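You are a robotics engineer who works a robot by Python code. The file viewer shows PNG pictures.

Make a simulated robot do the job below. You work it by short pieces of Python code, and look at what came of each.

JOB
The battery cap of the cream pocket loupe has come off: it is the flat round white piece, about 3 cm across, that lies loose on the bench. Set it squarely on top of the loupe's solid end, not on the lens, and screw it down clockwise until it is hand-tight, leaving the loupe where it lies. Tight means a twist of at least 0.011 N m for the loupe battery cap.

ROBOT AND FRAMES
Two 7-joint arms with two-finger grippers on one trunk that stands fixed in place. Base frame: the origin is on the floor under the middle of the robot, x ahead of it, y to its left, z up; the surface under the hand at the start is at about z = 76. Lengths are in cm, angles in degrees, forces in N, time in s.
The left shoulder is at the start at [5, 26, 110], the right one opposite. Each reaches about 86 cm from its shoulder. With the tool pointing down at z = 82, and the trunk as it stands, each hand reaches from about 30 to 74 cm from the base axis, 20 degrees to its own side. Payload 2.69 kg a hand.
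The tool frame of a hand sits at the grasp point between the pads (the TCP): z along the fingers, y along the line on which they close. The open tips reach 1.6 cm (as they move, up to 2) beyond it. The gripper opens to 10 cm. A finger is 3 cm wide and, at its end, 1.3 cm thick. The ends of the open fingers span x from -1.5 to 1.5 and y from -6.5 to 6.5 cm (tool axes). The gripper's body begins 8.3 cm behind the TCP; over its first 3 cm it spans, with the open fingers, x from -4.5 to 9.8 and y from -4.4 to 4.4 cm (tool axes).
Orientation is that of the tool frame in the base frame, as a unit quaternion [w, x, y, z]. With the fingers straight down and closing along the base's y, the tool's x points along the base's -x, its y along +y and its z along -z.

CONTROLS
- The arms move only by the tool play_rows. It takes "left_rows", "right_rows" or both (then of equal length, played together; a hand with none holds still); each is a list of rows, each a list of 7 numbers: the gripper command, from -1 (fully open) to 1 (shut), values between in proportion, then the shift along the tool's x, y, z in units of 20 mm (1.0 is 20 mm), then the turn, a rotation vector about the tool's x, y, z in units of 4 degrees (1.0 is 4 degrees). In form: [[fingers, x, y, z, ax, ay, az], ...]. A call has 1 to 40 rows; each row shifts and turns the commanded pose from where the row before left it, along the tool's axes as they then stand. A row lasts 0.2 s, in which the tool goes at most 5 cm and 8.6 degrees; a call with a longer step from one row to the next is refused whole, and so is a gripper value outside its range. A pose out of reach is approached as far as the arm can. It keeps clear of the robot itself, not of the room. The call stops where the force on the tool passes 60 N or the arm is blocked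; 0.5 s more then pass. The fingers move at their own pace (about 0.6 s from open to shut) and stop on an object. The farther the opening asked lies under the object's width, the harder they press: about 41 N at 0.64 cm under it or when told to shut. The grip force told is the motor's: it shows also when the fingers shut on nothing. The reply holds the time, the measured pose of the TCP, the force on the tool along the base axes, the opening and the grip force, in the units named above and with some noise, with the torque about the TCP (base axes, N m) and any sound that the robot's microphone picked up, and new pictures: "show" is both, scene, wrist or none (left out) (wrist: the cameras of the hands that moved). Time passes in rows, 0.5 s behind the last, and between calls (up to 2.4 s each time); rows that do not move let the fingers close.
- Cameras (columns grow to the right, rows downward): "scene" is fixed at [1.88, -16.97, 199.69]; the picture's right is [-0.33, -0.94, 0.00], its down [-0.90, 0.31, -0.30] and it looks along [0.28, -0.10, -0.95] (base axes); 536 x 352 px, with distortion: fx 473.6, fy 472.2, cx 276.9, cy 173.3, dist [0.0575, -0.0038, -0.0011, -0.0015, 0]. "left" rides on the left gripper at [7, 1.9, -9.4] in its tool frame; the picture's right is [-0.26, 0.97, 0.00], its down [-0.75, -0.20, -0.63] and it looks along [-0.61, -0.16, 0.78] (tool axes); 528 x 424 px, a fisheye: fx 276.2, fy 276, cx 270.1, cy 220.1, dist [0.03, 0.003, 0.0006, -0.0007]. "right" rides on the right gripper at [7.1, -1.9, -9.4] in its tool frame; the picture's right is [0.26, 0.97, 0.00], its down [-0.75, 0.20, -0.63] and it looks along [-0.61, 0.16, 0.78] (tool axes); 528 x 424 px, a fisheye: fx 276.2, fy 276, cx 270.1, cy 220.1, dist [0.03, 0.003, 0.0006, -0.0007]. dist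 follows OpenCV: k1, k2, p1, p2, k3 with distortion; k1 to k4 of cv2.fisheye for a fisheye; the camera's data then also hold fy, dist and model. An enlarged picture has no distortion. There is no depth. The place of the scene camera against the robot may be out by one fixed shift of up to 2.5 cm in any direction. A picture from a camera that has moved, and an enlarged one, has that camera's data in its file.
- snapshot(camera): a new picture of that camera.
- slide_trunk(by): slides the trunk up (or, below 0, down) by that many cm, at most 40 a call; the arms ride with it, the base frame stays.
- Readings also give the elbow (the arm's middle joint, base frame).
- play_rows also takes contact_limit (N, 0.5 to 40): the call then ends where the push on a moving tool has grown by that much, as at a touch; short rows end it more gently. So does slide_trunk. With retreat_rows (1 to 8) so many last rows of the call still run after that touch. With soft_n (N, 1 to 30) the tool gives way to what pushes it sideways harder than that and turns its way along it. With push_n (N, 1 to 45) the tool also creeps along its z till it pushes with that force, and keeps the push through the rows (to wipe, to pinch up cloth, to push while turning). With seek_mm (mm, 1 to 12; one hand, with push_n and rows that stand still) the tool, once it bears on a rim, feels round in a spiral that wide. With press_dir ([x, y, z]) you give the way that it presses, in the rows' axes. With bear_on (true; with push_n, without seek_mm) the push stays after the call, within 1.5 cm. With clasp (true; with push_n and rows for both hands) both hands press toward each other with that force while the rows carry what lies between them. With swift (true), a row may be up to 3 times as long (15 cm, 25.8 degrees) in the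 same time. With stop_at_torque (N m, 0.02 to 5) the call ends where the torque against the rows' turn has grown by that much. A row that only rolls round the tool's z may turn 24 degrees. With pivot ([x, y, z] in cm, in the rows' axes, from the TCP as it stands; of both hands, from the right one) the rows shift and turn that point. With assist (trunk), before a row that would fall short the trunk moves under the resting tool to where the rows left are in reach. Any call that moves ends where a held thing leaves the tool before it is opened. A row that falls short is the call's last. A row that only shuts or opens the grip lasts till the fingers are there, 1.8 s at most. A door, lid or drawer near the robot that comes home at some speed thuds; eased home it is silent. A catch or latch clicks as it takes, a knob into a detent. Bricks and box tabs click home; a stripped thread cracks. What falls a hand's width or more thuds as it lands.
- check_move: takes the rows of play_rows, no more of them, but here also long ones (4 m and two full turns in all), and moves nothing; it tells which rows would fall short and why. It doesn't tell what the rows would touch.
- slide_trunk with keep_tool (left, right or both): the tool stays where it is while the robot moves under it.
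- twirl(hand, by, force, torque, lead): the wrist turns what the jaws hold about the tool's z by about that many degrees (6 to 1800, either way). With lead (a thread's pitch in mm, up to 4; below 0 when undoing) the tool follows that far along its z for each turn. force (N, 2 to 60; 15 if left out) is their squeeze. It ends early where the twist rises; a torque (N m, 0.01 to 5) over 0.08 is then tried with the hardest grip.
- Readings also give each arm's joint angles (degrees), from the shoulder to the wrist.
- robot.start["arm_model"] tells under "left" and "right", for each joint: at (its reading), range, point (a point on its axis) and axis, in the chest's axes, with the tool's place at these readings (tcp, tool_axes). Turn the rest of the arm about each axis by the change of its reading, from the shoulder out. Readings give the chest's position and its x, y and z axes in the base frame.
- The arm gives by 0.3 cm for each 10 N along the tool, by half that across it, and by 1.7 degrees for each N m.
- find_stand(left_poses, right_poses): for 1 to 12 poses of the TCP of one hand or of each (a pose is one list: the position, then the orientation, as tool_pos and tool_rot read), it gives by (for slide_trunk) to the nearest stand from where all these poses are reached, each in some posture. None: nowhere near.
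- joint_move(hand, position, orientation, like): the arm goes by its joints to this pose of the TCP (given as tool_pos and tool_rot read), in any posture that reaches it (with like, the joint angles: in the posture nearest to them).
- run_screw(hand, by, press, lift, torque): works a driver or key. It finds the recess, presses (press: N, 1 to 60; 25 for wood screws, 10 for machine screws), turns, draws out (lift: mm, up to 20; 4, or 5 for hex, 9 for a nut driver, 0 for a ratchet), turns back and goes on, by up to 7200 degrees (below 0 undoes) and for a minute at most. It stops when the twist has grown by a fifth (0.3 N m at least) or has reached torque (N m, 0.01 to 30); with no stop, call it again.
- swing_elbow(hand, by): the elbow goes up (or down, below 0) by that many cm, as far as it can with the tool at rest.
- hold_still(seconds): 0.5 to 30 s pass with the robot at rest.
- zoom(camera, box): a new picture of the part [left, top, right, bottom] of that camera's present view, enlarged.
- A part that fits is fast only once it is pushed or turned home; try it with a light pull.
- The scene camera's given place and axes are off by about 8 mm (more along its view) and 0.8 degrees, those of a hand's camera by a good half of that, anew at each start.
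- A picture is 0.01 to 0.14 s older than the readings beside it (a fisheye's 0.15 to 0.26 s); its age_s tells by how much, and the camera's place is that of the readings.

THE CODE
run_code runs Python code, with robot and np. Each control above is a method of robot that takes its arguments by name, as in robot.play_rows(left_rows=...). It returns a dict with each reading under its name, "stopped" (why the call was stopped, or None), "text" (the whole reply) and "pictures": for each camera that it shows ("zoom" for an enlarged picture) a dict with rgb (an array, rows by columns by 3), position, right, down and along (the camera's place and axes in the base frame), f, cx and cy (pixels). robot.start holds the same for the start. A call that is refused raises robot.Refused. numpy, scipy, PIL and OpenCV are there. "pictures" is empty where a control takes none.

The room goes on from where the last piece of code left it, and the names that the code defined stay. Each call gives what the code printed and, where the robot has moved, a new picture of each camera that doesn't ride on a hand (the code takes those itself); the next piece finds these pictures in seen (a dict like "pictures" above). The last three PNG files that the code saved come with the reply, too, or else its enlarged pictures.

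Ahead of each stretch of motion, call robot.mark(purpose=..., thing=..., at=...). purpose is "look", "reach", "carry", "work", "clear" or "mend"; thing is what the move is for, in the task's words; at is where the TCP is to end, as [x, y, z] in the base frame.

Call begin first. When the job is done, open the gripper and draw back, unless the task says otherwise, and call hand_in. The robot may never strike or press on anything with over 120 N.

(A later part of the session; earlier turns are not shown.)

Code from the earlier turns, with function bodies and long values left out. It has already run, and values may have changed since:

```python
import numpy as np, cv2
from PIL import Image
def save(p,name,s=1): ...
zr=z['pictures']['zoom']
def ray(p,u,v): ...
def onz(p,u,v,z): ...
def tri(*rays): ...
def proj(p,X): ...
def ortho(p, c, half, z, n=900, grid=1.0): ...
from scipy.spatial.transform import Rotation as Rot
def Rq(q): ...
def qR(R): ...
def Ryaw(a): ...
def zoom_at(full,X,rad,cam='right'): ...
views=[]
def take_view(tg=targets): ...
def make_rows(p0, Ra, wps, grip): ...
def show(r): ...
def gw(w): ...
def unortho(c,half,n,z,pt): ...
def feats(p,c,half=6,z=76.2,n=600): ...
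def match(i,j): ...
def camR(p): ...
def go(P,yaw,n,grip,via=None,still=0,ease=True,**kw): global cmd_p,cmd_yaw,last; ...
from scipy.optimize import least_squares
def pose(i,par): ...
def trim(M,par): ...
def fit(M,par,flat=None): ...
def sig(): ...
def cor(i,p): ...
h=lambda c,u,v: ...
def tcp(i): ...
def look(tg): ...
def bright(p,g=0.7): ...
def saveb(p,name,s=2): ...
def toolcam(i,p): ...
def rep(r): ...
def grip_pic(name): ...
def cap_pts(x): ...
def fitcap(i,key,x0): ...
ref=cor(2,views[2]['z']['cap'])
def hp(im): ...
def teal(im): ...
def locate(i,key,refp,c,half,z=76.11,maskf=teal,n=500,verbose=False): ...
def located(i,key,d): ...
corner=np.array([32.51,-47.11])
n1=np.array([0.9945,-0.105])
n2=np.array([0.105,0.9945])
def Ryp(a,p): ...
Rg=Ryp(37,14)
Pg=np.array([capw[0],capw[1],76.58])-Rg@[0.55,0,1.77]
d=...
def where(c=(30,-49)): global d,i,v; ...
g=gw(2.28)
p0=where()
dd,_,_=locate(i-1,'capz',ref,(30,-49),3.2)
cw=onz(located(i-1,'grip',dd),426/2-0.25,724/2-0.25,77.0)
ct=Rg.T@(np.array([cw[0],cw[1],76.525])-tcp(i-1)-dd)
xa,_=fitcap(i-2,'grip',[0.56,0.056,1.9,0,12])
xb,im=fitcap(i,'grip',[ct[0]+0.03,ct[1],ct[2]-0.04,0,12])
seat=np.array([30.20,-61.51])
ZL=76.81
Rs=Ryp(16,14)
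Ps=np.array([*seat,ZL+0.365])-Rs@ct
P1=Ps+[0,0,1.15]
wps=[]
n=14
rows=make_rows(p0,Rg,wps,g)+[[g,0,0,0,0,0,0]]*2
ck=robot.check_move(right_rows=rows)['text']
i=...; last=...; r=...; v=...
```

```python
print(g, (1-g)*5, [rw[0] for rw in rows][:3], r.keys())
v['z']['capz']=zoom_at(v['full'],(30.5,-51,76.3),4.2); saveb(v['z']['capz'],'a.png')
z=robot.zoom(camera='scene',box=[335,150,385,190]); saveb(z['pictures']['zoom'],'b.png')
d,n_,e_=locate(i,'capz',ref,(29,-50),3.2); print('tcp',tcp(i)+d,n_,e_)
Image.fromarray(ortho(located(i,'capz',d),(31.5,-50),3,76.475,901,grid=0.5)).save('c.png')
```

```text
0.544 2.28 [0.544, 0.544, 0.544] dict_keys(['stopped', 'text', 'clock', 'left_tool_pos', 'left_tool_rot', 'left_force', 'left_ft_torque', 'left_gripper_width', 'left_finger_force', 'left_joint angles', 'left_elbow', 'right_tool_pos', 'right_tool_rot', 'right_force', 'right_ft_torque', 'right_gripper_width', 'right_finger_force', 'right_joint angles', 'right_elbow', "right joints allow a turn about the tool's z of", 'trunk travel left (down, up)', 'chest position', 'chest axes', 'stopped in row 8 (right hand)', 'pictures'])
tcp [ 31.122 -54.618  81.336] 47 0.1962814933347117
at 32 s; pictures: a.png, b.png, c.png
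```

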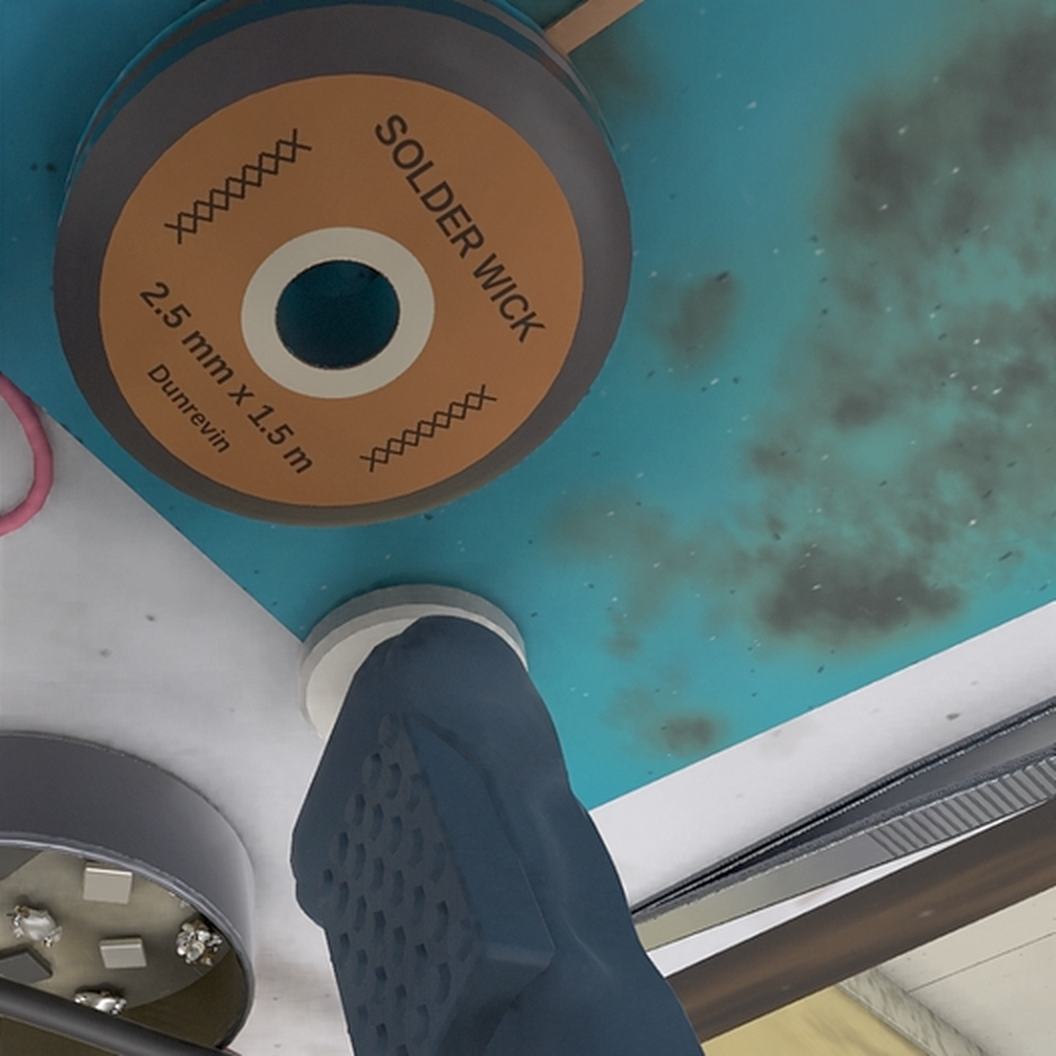

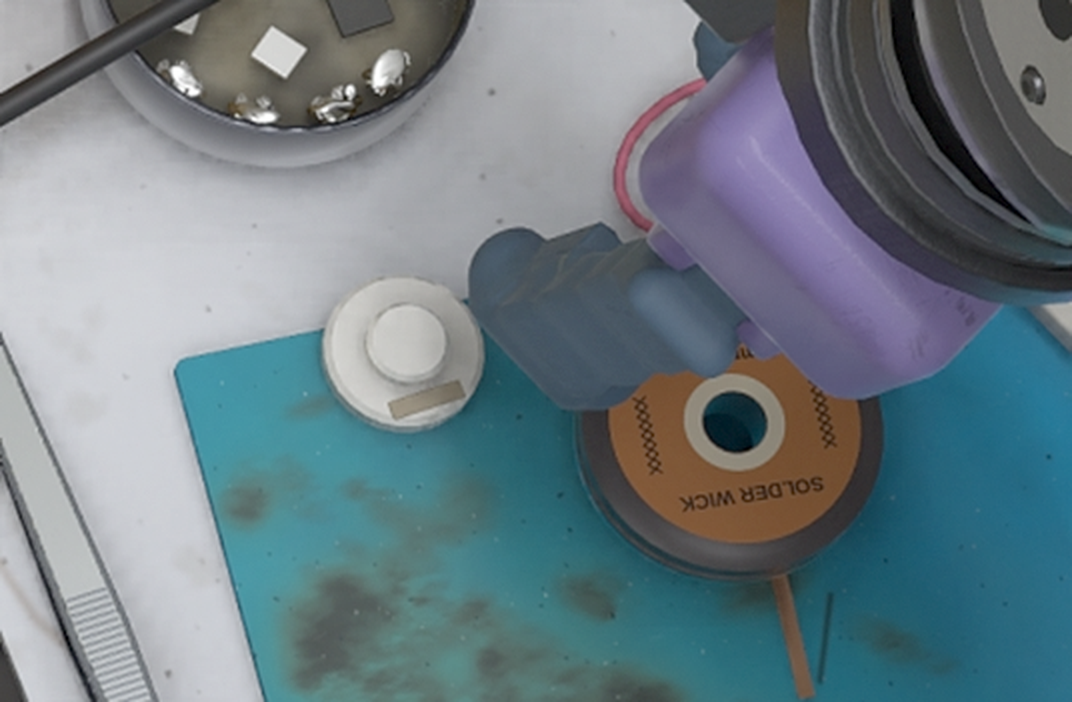

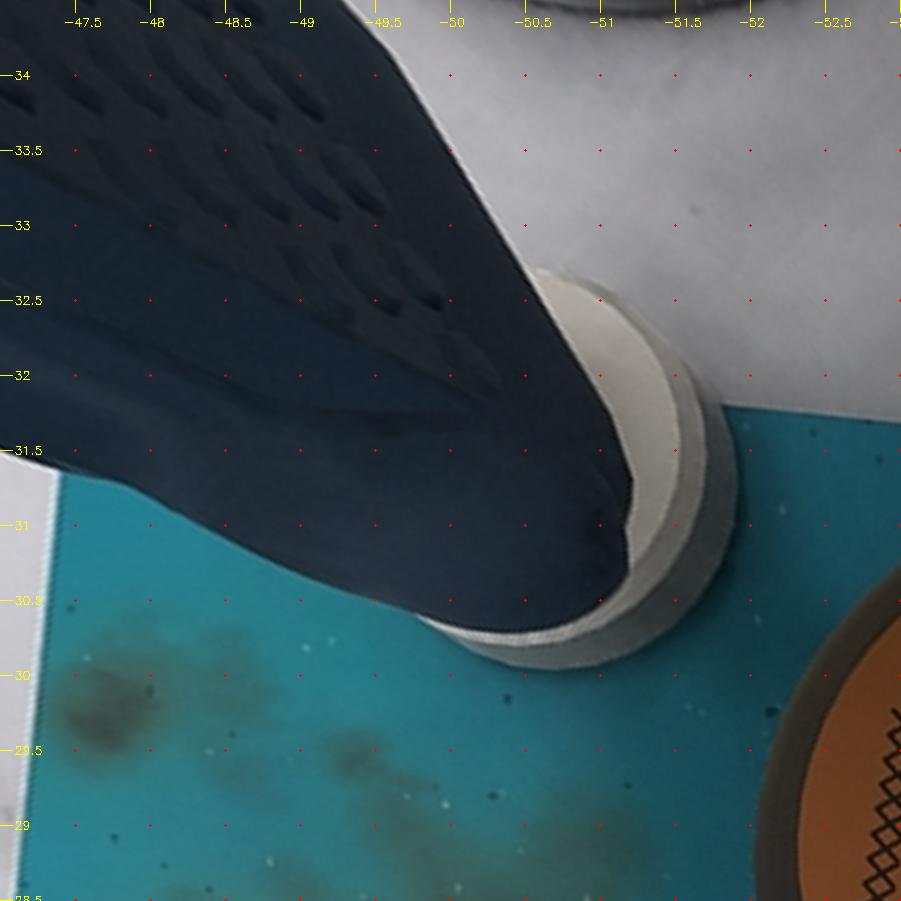

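```python
lc=located(i,'capz',d)
print('spool',tri(h(lc,338,314),h(cor(0,zr),633,340)))
p0=tcp(i)+d; Ra=Rq(last['right_tool_rot'])
ya=np.degrees(np.arctan2(-Ra[1,0],-Ra[0,0])); print(ya)
capw=np.array([31.45,-50.46]); goal=np.array([31.91,-47.65]); dirp=(goal-capw)/np.linalg.norm(goal-capw)
yp=np.degrees(np.arctan2(dirp[1],dirp[0]))-90; Rp=Ryp(yp,14)
A=np.array([*capw,76.11+0.87])-Rp@[0.45,0,1.75]; print(yp,A,A+Rp@[0.85,-1.94,1.75])
wps=[];n=8
for s in np.linspace(0,1,n+1)[1:]:
    t=3*s*s-2*s**3
    q=p0+(A+[0,0,0.7]-p0)*t; q[2]=p0[2]+(A[2]+0.7-p0[2])*s**1.5
    wps.append((q,Ryp(ya+(yp-ya)*t,14)))
wps+=[(A+[0,0,0.35],Rp),(A+[0,0,0.1],Rp),(A,Rp)]
wps+=[(A+np.array([*dirp,0])*s,Rp) for s in (0.2,0.5,0.9,1.35,1.8,2.2,2.45,2.55,2.55,2.55)]
g=gw(2.85)
rows=make_rows(p0,Ra,wps,g)
ck=robot.check_move(right_rows=rows)['text']; print(ck)
if ck.startswith('every'):
    robot.mark(purpose='mend',thing='loupe battery cap',at=[float(x) for x in Pg])
    last=r=robot.play_rows(right_rows=rows); rep(r)
    p0=where(); print(wps[-1][0])
```

```text
spool (array([ 28.513, -54.747,  77.212]), [0.0, 0.0])
26.700081782354957
-9.296919146970197 [ 31.463 -50.462  78.787] [ 30.754 -52.312  76.883]
every row is in reach
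clock: 36.5
right_tool_pos: [31.95, -47.8, 78.7]
right_tool_rot: [0.12, 0.079, 0.99, -0.01]
right_force: [-0.4, 0.7, -0.3]
right_mean force: [0.06, -0.25, -0.16]
right_ft_torque: [-0.02, -0.02, -0.06]
right_gripper_width: 2.87
right_finger_force: 0.0
right_joint angles: [13.8, 106.8, -49.3, 127.0, 69.4, -42.6, 48.3]
right_elbow: [4.26, -57.61, 118.35]
right joints allow a turn about the tool's z of: [120.0, -350.0]
tcp [ 31.862 -47.773  78.715] 37 0.18685101700861093
[ 31.875 -47.946  78.787]
at 37 s; pictures: scene, b.png
```

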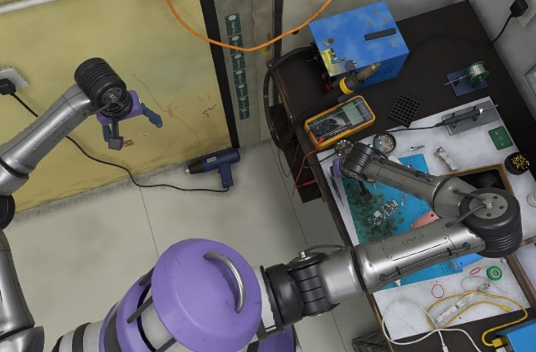

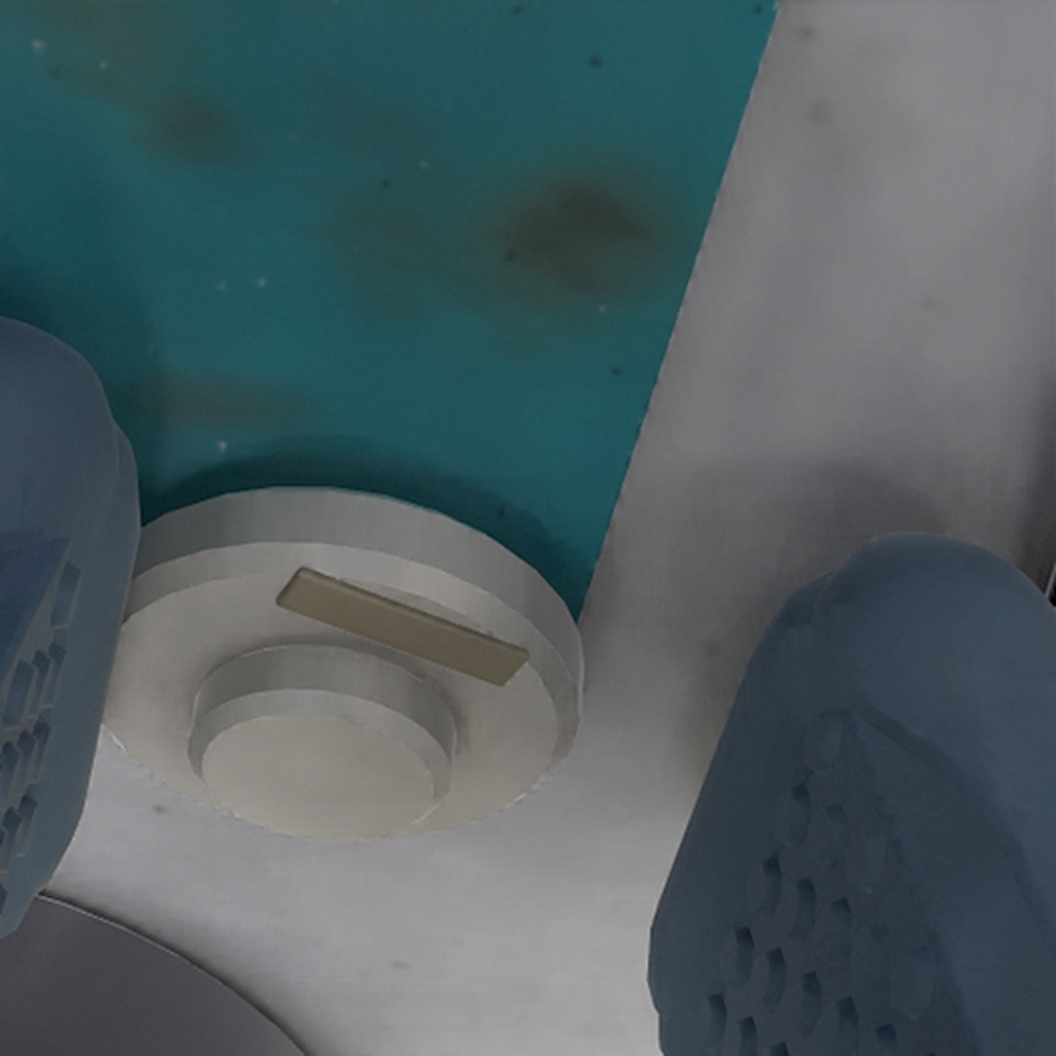

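```python
lc=located(i,'grip',d)
def capW(x,r_,h_,a):
    R=Rot.from_rotvec([x[3],x[4],0],degrees=True).as_matrix()
    return np.stack([r_*np.cos(a),r_*np.sin(a),np.full_like(a,h_)],1)@R.T+x[:3]
aa=np.radians(np.arange(0,360,0.5))
def fitW(cam,obs,x0,shape=None):
    def f(x):
        out=[]
        for (r_,h_),pts in obs:
            uv=proj(cam,capW(x,r_,h_,aa)); T=np.gradient(uv,axis=0); T/=np.linalg.norm(T,axis=1)[:,None]
            for pt in pts:
                pp=np.array(pt)/2-0.25; k=np.argmin(((uv-pp)**2).sum(1)); e=pp-uv[k]; out.append(e[0]*T[k,1]-e[1]*T[k,0])
        return np.array(out)
    s=least_squares(f,x0,x_scale=[.05,.05,.05,1,1],diff_step=None); return s.x,np.std(s.fun)
KT,DT,ST,BT,KS,KB=(0.563,0.84),(1.15,0.47),(1.255,0.365),(1.255,0.05),(0.645,0.75),(0.645,0.47)
obs=[(KT,[(202,768),(300,712),(435,790),(370,724),(240,724)]),(KS,[(189,745),(300,688),(452,765)]),(KB,[(310,643),(400,668),(230,660)]),
     (DT,[(220,578),(150,607),(557,725),(440,607)]),(ST,[(290,541),(200,549),(400,560),(500,606),(579,715),(140,573)]),(BT,[(290,485),(200,498),(400,501),(500,543),(560,597)])]
xc,e_=fitW(lc,obs,[32.4,-48.2,76.1,0,10]); print(xc,e_,(xc[:2]-corner)@n1,(xc[:2]-corner)@n2)
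im=bright(lc).copy()
for r_,h_ in (KT,DT,ST,BT,KS,KB):
    for u in proj(lc,capW(xc,r_,h_,aa[::8])): cv2.circle(im,(int(round(u[0])),int(round(u[1]))),0,(255,0,0),-1)
Image.fromarray(im).resize((1056,1056)).save('a.png')
z=robot.zoom(camera='scene',box=[325,145,375,190]); saveb(z['pictures']['zoom'],'b.png')
saveb(v['z']['capz'],'c.png')
```

```text
[ 32.53  -48.22   76.171   2.154   7.964] 1.1129061051324844 0.1363290078063382 -1.101903461870225
at 37 s; pictures: a.png, b.png, c.png
```

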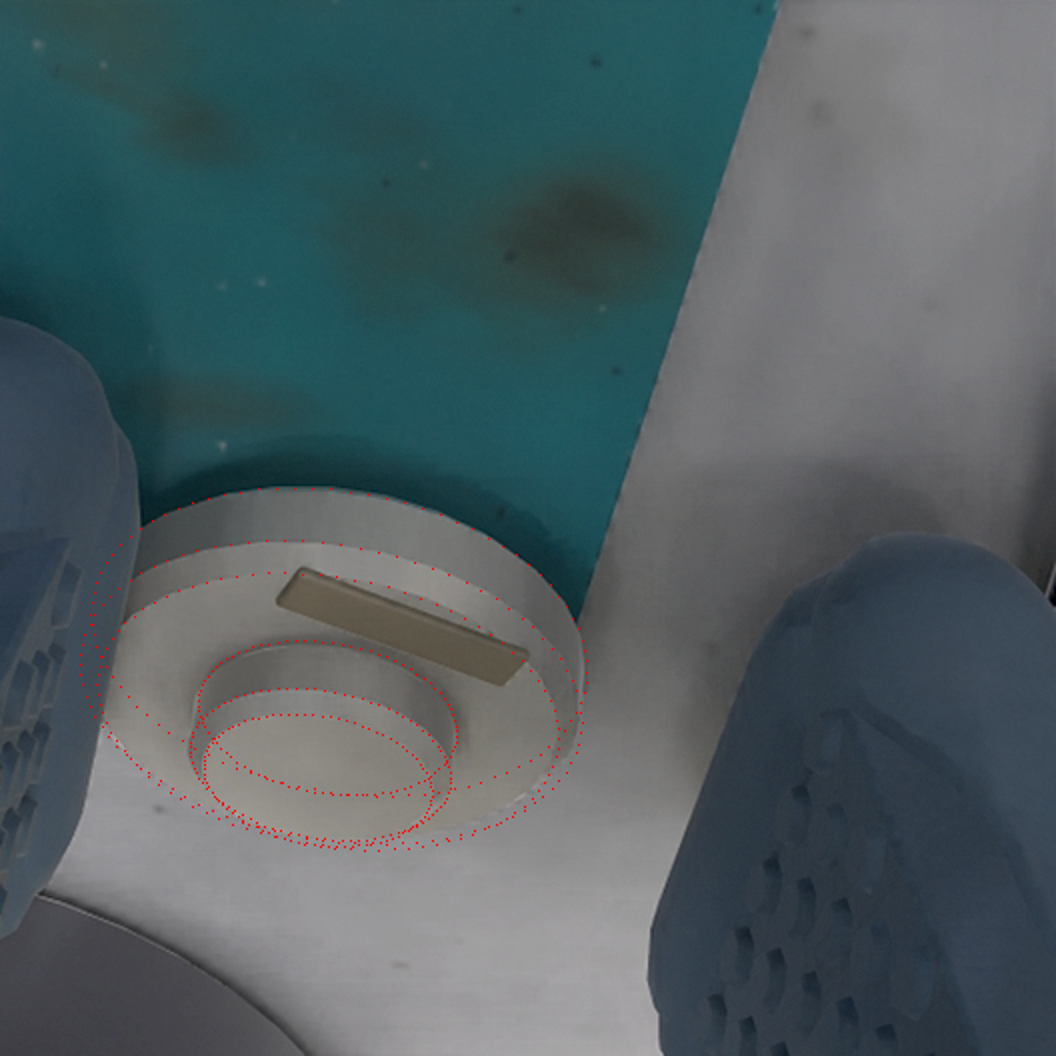

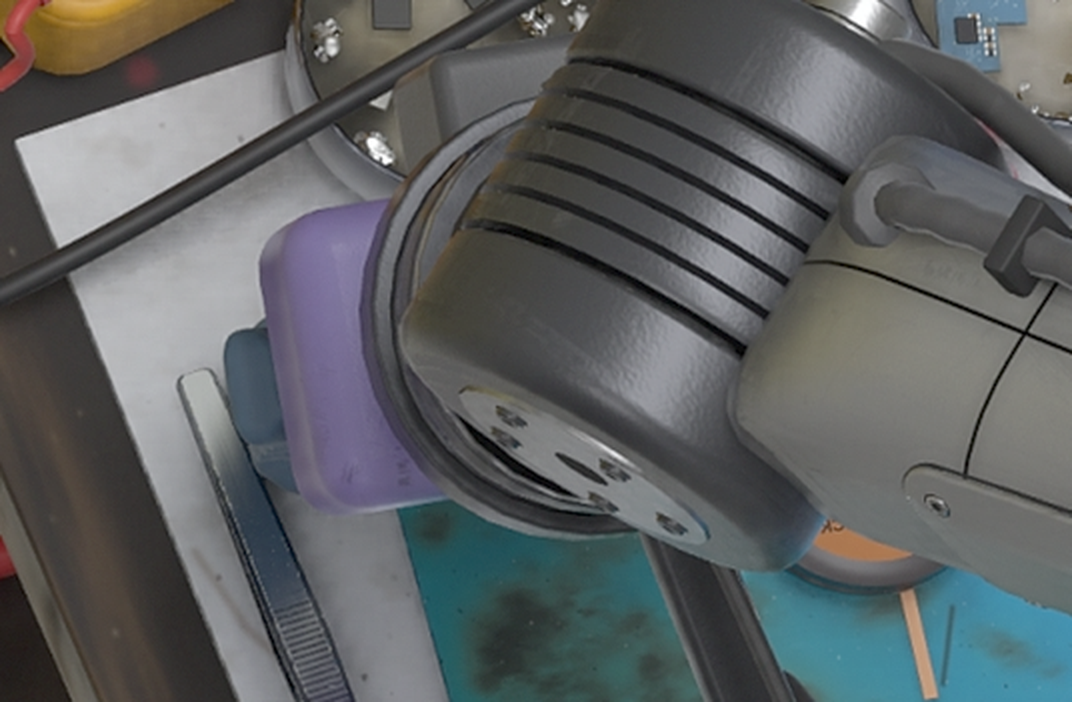

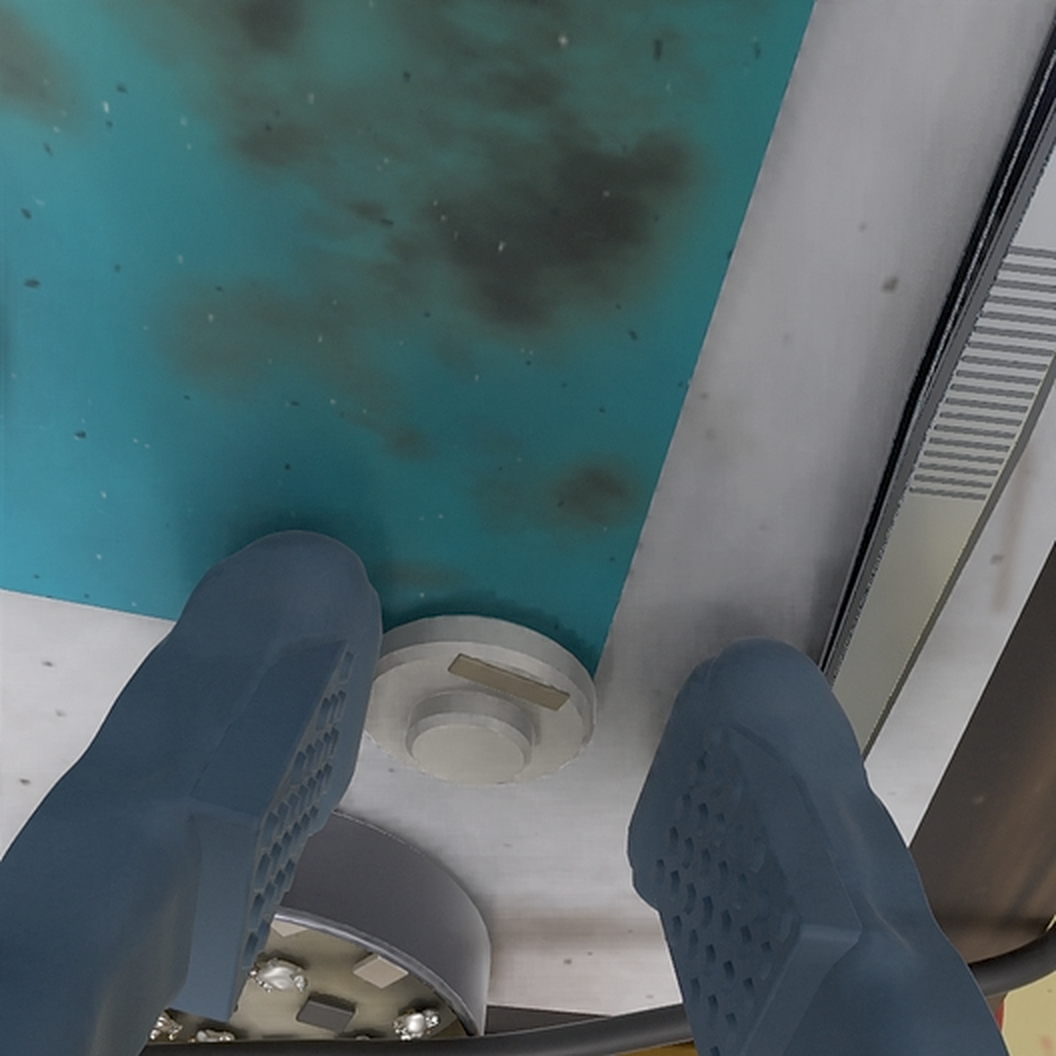

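```python
def resid(cam,obs,x):
    out=[]
    for (r_,h_),pts in obs:
        uv=proj(cam,capW(x,r_,h_,aa)); T=np.gradient(uv,axis=0); T/=np.linalg.norm(T,axis=1)[:,None]
        for pt in pts:
            pp=np.array(pt)/2-0.25; k=np.argmin(((uv-pp)**2).sum(1)); e=pp-uv[k]; out.append(e[0]*T[k,1]-e[1]*T[k,0])
    return np.array(out)
obs2=obs+[(DT,[(400,836),(500,808),(130,752)])]
def xuv(y):
    t=np.radians(y[2]); c=corner+y[0]*n1+y[1]*n2
    return np.array([c[0],c[1],76.11-y[0]*np.tan(t),y[2]*n2[0],y[2]*n2[1]])
s=least_squares(lambda y: resid(lc,obs2,xuv(y)),[0.25,-1.1,9.6]); print(s.x,np.std(s.fun),np.degrees(np.arcsin(0.25/(1.255+s.x[0]))))
xc=xuv(s.x); top=capW(xc,0,0.365,aa[:1])[0]; print(top)
Rg=Ryp(-6,-9.5); Pg=top-Rg@[-0.58,0,1.75+0.14]; print(Pg,[Pg+Rg@[sx,0,1.75] for sx in(0.85,-0.85)])
P1=Pg+[0,0,0.4]; g=gw(2.87)
wps=[(p0+[0,-0.3,0.15],Rp)];n=6
for s_ in np.linspace(0,1,n+1)[1:]:
    t=3*s_*s_-2*s_**3; R=Ryp(yp+(-6-yp)*t,14-23.5*t)
    a=wps[0][0]+Rp@[0,0,1.75]; b=P1+Rg@[0,0,1.75]
    wps.append((a+(b-a)*t-R@[0,0,1.75],R))
print([round(min((q+R@[sx,0,1.77])[2]-0.65 for sx in(-.85,.85)),2) for q,R in wps])
g=gw(3.2)
rows=make_rows(p0,Rp,wps,[gw(2.85)]+[g]*n)+[[g,0,0,0,0,0,0]]*2
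ck=robot.check_move(right_rows=rows)['text']; print(ck)
if ck.startswith('every'):
    robot.mark(purpose='reach',thing='loupe battery cap',at=[float(x) for x in Pg])
    last=r=robot.play_rows(right_rows=rows); rep(r)
    BOX=[220,150,320,250]
    p0=where(); print(P1)
```

```text
[ 0.188 -1.117  9.637] 1.2544379831268826 9.976824965333583
[ 32.64  -48.247  76.438]
[ 32.382 -48.22   78.398] [array([ 31.261, -48.102,  76.812]), array([ 32.928, -48.278,  76.531])]
[np.float64(76.29), np.float64(76.31), np.float64(76.36), np.float64(76.42), np.float64(76.38), np.float64(76.29), np.float64(76.26)]
every row is in reach
clock: 38.4
right_tool_pos: [32.44, -48.32, 78.79]
right_tool_rot: [-0.084, 0.053, 0.995, 0.006]
right_force: [0.3, -0.2, -0.7]
right_mean force: [-0.37, 0.33, 0.26]
right_ft_torque: [0.0, 0.01, 0.02]
right_gripper_width: 3.14
right_finger_force: 0.1
right_joint angles: [14.1, 88.7, -33.0, 111.6, 86.5, -81.3, 28.2]
right_elbow: [6.93, -58.81, 108.62]
right joints allow a turn about the tool's z of: [140.0, -200.0]
tcp [ 32.565 -48.327  78.857] 37 0.13141969441098678
[ 32.382 -48.22   78.798]
at 38 s; pictures: scene, b.png
```

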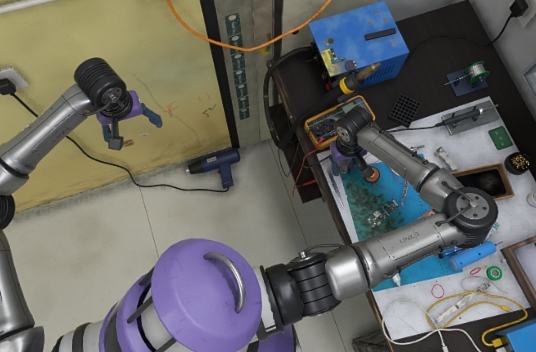

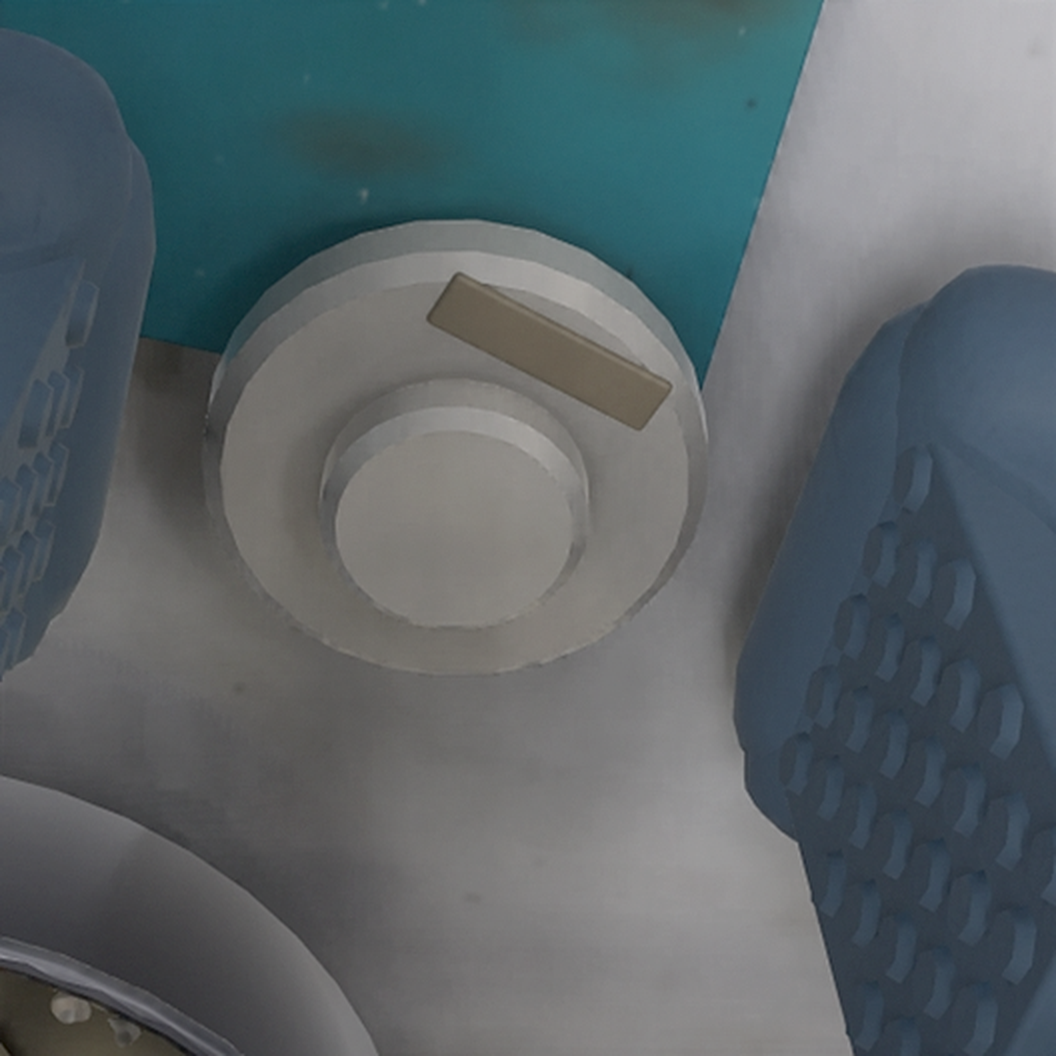

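```python
kw=onz(located(i,'grip',d),454/2-0.25,529/2-0.25,76.905); print(kw,capW(xc,0,0.84,aa[:1])[0])
top=kw+Rg@[0,0,0.475]; Pg=top-Rg@[-0.55,0,1.75+0.14]; print(Pg)
wps=[(Pg+[0,0,z],Rg) for z in (0.35,0.18,0.06,0.0,0.0,0.0)]
last=r=robot.play_rows(right_rows=make_rows(p0,Rg,wps,g),contact_limit=4.0); rep(r)
p0=where(); print(Rg.T@(top-p0))
```

```text
[ 32.694 -48.246  76.905] [ 32.719 -48.256  76.906]
[ 32.387 -48.214  78.391]
clock: 39.8
right_tool_pos: [32.23, -48.29, 78.56]
right_tool_rot: [-0.083, 0.053, 0.995, 0.006]
right_force: [-0.1, 0.6, 0.9]
right_ft_torque: [-0.01, -0.02, -0.02]
right_gripper_width: 3.14
right_finger_force: 0.1
right_joint angles: [13.7, 89.0, -33.4, 111.9, 86.3, -80.5, 28.5]
right_elbow: [6.68, -59.01, 108.83]
right joints allow a turn about the tool's z of: [140.0, -200.0]
stopped in row 4 (right hand): the force on the tool changed by as much as was asked; the commanded pose now lies on the row's line, as far along as the tool got
tcp [ 32.382 -48.255  78.594] 37 0.14965561207437217
[-0.584  0.041  2.09 ]
at 40 s; pictures: scene, b.png
```

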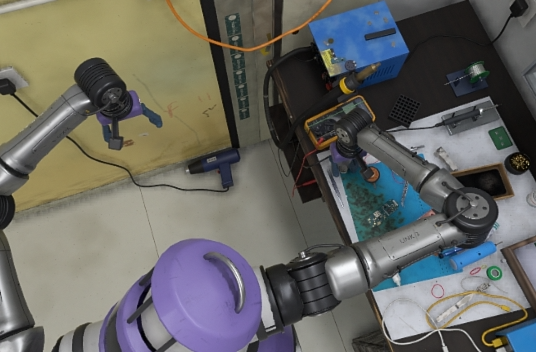

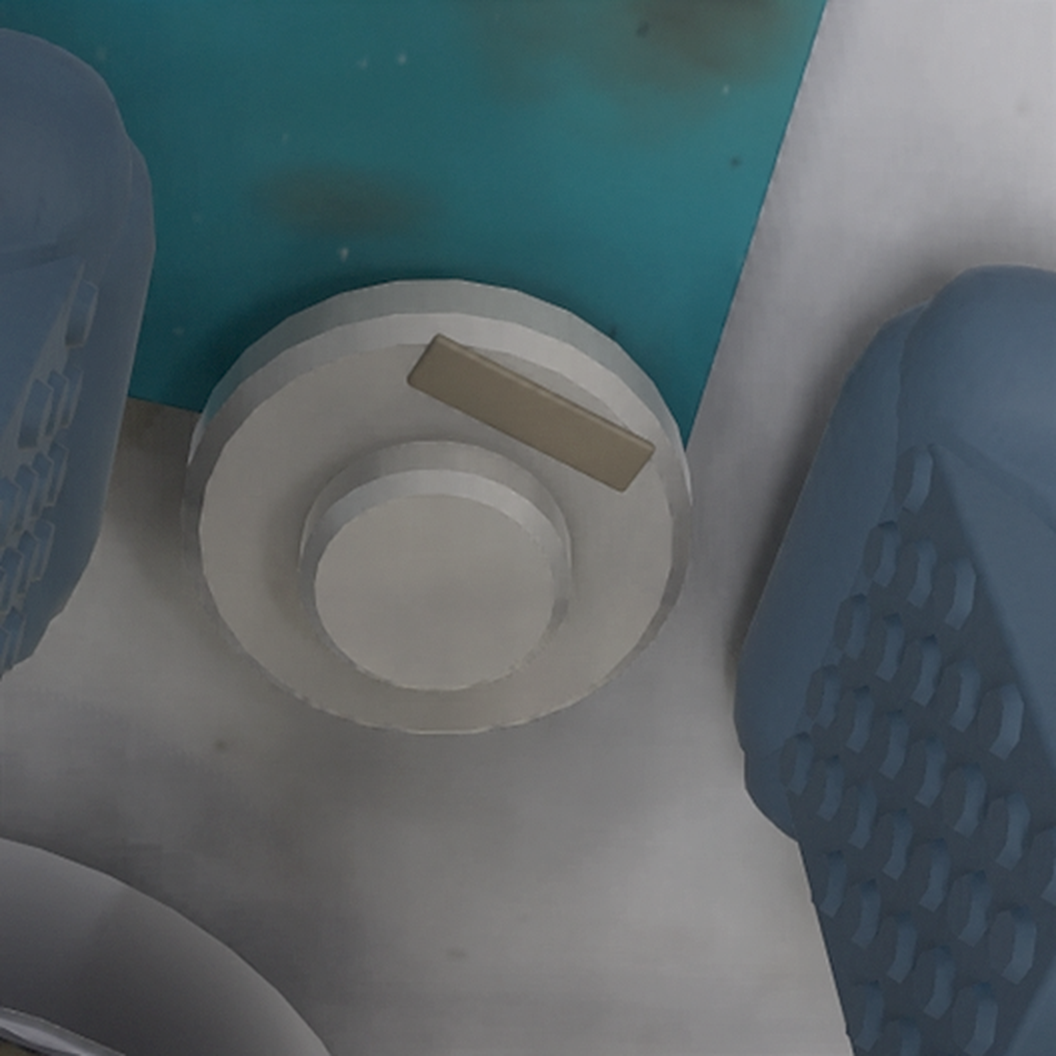

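```python
ta=cor(0,views[0]['z']['tin2']);tb=cor(2,views[2]['z']['tin2'])
Image.fromarray(np.vstack([np.hstack([ortho(t,(37.5,-51),4,z,600) for t in(ta,tb)]) for z in (77.6,)])).save('a.png')
v['z']['tz']=zoom_at(v['full'],(34,-49.5,76.3),4.0)
Image.fromarray(ortho(located(i,'tz',d),(34,-49.5),3,75.86,901,grid=0.5)).save('b.png')
```

```text
at 40 s; pictures: a.png, b.png
```

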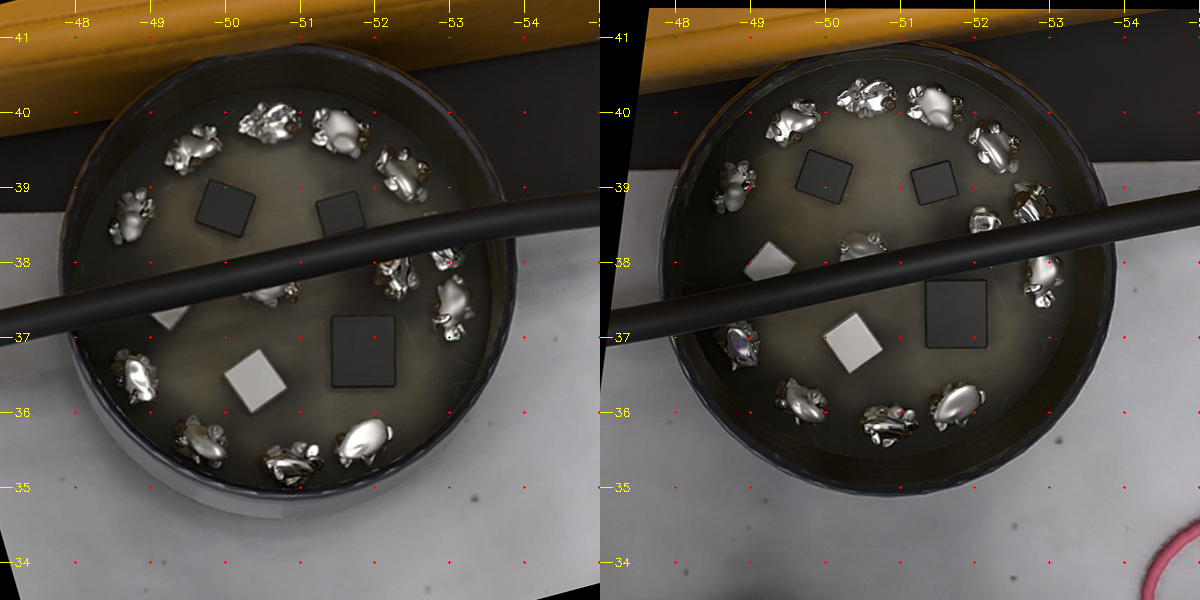

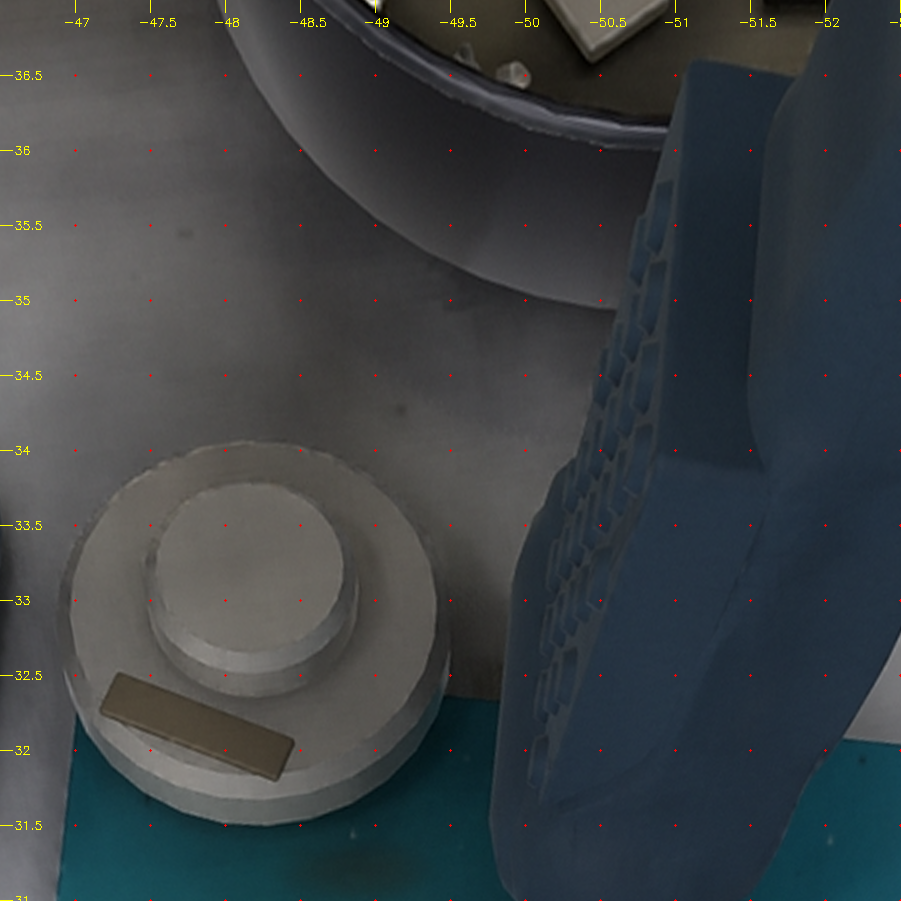

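```python
nrm=Rot.from_rotvec([xc[3],xc[4],0],degrees=True).as_matrix()[:,2]
def cand(yaw,p,s,zb=76.55):
    R=Ryp(yaw,p); xh=R[:,0].copy(); xh[2]=0; xh/=np.linalg.norm(xh)
    ball=np.array([top[0],top[1],zb])+xh*s
    P=ball-R@[0.85,0,1.77]
    uv=lambda b:((b[:2]-corner)@n1,(b[:2]-corner)@n2)
    a=uv(P+R@[0.85,-1.92,1.77])[0]; b=uv(P+R@[0.85,1.92,1.77])[1]
    o=P+R@[-0.85,-2.12,1.77]; tin=np.hypot(o[0]-37.9,o[1]+50.83)-3.0-0.65
    tw=2.25-uv(P+R@[-0.85,2.12,1.77])[1]-0.6
    ang=[np.degrees(np.arcsin((zb+s*np.tan(np.radians(p))-(top[2]-(sy*1.255*R[:2,1])@nrm[:2]/nrm[2]))/0.65)) for sy in(-1,1)]
    return P,R,np.round([a,b,tin,tw,*ang],2)
for yaw in (6,10,14,18):
    for p in (0,7,14):
        for s_ in (0.15,0.3,0.45): print(yaw,p,s_,cand(yaw,p,s_)[2])
```

```text
6 0 0.15 [ 0.48  0.74 -0.07  0.36 14.06  6.1 ]
6 0 0.3 [ 0.33  0.7   0.07  0.4  14.06  6.1 ]
6 0 0.45 [ 0.18  0.67  0.22  0.43 14.06  6.1 ]
6 7 0.15 [ 0.48  0.74 -0.06  0.37 15.74  7.74]
6 7 0.3 [ 0.33  0.7   0.09  0.4  17.43  9.38]
6 7 0.45 [ 0.18  0.67  0.23  0.43 19.14 11.03]
6 14 0.15 [ 0.48  0.74 -0.02  0.37 17.48  9.43]
6 14 0.3 [ 0.33  0.7   0.12  0.41 20.98 12.79]
6 14 0.45 [ 0.18  0.67  0.27  0.44 24.55 16.19]
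10 0 0.15 [ 0.61  0.69 -0.17  0.3  15.37  4.82]
10 0 0.3 [ 0.47  0.65 -0.04  0.34 15.37  4.82]
10 0 0.45 [ 0.32  0.61  0.1   0.38 15.37  4.82]
10 7 0.15 [ 0.61  0.69 -0.16  0.3  17.06  6.45]
10 7 0.3 [ 0.47  0.65 -0.02  0.34 18.77  8.09]
10 7 0.45 [ 0.32  0.61  0.12  0.38 20.49  9.73]
10 14 0.15 [ 0.61  0.69 -0.13  0.31 18.82  8.14]
10 14 0.3 [ 0.47  0.65  0.01  0.35 22.35 11.49]
10 14 0.45 [ 0.32  0.61  0.15  0.39 25.96 14.87]
14 0 0.15 [ 0.74  0.64 -0.26  0.24 16.67  3.57]
14 0 0.3 [ 0.6   0.59 -0.13  0.29 16.67  3.57]
14 0 0.45 [ 0.46  0.54  0.01  0.34 16.67  3.57]
14 7 0.15 [ 0.74  0.64 -0.25  0.24 18.37  5.2 ]
14 7 0.3 [ 0.6   0.59 -0.12  0.29 20.09  6.83]
14 7 0.45 [ 0.46  0.54  0.02  0.35 21.83  8.47]
14 14 0.15 [ 0.74  0.64 -0.21  0.26 20.15  6.88]
14 14 0.3 [ 0.6   0.59 -0.08  0.31 23.7  10.22]
14 14 0.45 [ 0.46  0.54  0.05  0.36 27.35 13.59]
18 0 0.15 [ 0.87  0.58 -0.32  0.19 17.94  2.36]
18 0 0.3 [ 0.73  0.52 -0.2   0.25 17.94  2.36]
18 0 0.45 [ 0.59  0.46 -0.08  0.32 17.94  2.36]
18 7 0.15 [ 0.87  0.58 -0.31  0.2  19.66  3.98]
18 7 0.3 [ 0.73  0.52 -0.19  0.26 21.39  5.61]
18 7 0.45 [ 0.59  0.46 -0.07  0.32 23.15  7.24]
18 14 0.15 [ 0.87  0.58 -0.28  0.21 21.45  5.66]
18 14 0.3 [ 0.73  0.52 -0.16  0.27 25.03  8.98]
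18 14 0.45 [ 0.59  0.46 -0.04  0.34 28.73 12.34]
at 40 s; pictures: none, as the robot has not moved
```

```python
Ra=Rg.copy(); Pg,Rg,info=cand(14,0,0.42); print(Pg,info)
P1=Pg+[-0.2,0,0.35]; wps=[];n=5
for s_ in np.linspace(0,1,n+1)[1:]:
    t=3*s_*s_-2*s_**3; R=Ryp(-6+20*t,-9.5+9.5*t)
    a=p0+Ra@[0,0,1.75]; b=P1+Rg@[0,0,1.75]
    wps.append((a+(b-a)*t-R@[0,0,1.75]+[0,0,0.15*np.sin(np.pi*s_)],R))
rows=make_rows(p0,Ra,wps,g)+[[g,0,0,0,0,0,0]]*2
ck=robot.check_move(right_rows=rows)['text']; print(ck)
if ck.startswith('every'):
    robot.mark(purpose='reach',thing='loupe battery cap',at=[float(x) for x in Pg])
    last=r=robot.play_rows(right_rows=rows); rep(r)
    BOX=[222,130,322,230]
    p0=where(); print(P1)
```

```text
[ 33.034 -48.134  78.32 ] [ 0.49  0.55 -0.02  0.33 16.67  3.57]
every row is in reach
clock: 41.3
right_tool_pos: [32.75, -48.01, 78.52]
right_tool_rot: [-0.002, -0.122, 0.993, 0.0]
right_force: [-0.3, -0.4, 0.2]
right_mean force: [0.21, -0.14, -0.01]
right_ft_torque: [0.03, 0.01, -0.03]
right_gripper_width: 3.14
right_finger_force: 0.1
right_joint angles: [11.7, 96.9, -37.2, 117.6, 84.1, -64.5, 12.0]
right_elbow: [5.64, -58.92, 112.92]
right joints allow a turn about the tool's z of: [160.0, -180.0]
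tcp [ 32.717 -48.107  78.57 ] 38 0.11174444475264779
[ 32.834 -48.134  78.67 ]
at 41 s; pictures: scene, b.png
```

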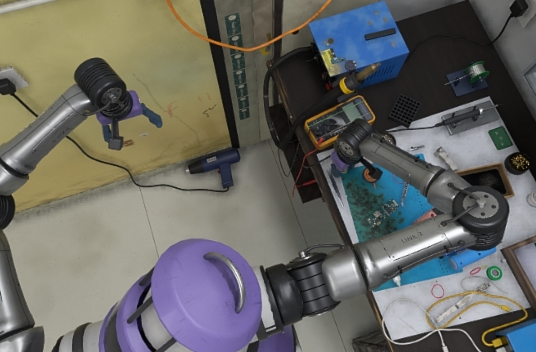

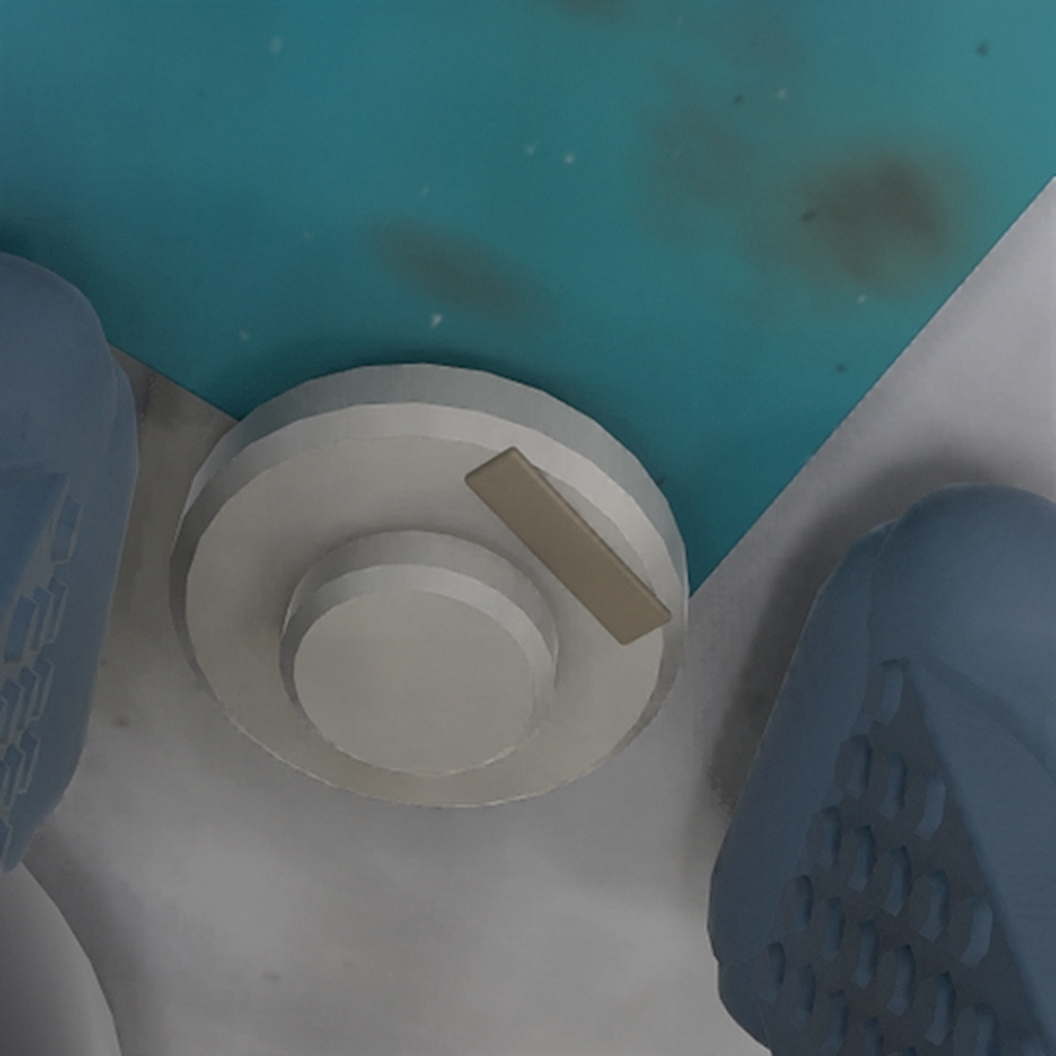

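```python
kw=onz(located(i,'grip',d),417/2-0.25,680/2-0.25,76.905); print(kw)
top=kw-nrm*0.475; Pg,Rg,info=cand(14,0,0.44); print(Pg,info)
g=gw(2.8)
wps=[(p0+(Pg-p0)*[0.4,0.4,0],Rg),(Pg+[0,0,0.17],Rg),(Pg+[0,0,0.05],Rg)]+[(Pg+[0,0,-0.06],Rg)]*4
last=r=robot.play_rows(right_rows=make_rows(p0,Rg,wps,g)); rep(r)
p0=where(); print(Rg.T@(top-p0))
```

```text
[ 32.683 -48.236  76.905]
[ 33.002 -48.128  78.32 ] [ 0.46  0.55  0.01  0.33 16.65  3.56]
clock: 42.8
right_tool_pos: [33.14, -48.04, 78.13]
right_tool_rot: [-0.002, -0.122, 0.993, 0.001]
right_force: [-0.6, -0.3, 0.2]
right_mean force: [0.08, 0.03, 0.18]
right_ft_torque: [-0.01, 0.02, 0.01]
right_gripper_width: 2.76
right_finger_force: 0.1
right_joint angles: [11.7, 95.5, -36.6, 116.8, 83.4, -65.4, 11.9]
right_elbow: [6.0, -58.8, 112.36]
right joints allow a turn about the tool's z of: [160.0, -180.0]
tcp [ 33.072 -48.049  78.296] 37 0.11941467060774295
[ 0.497 -0.06   1.86 ]
at 43 s; pictures: scene, b.png
```

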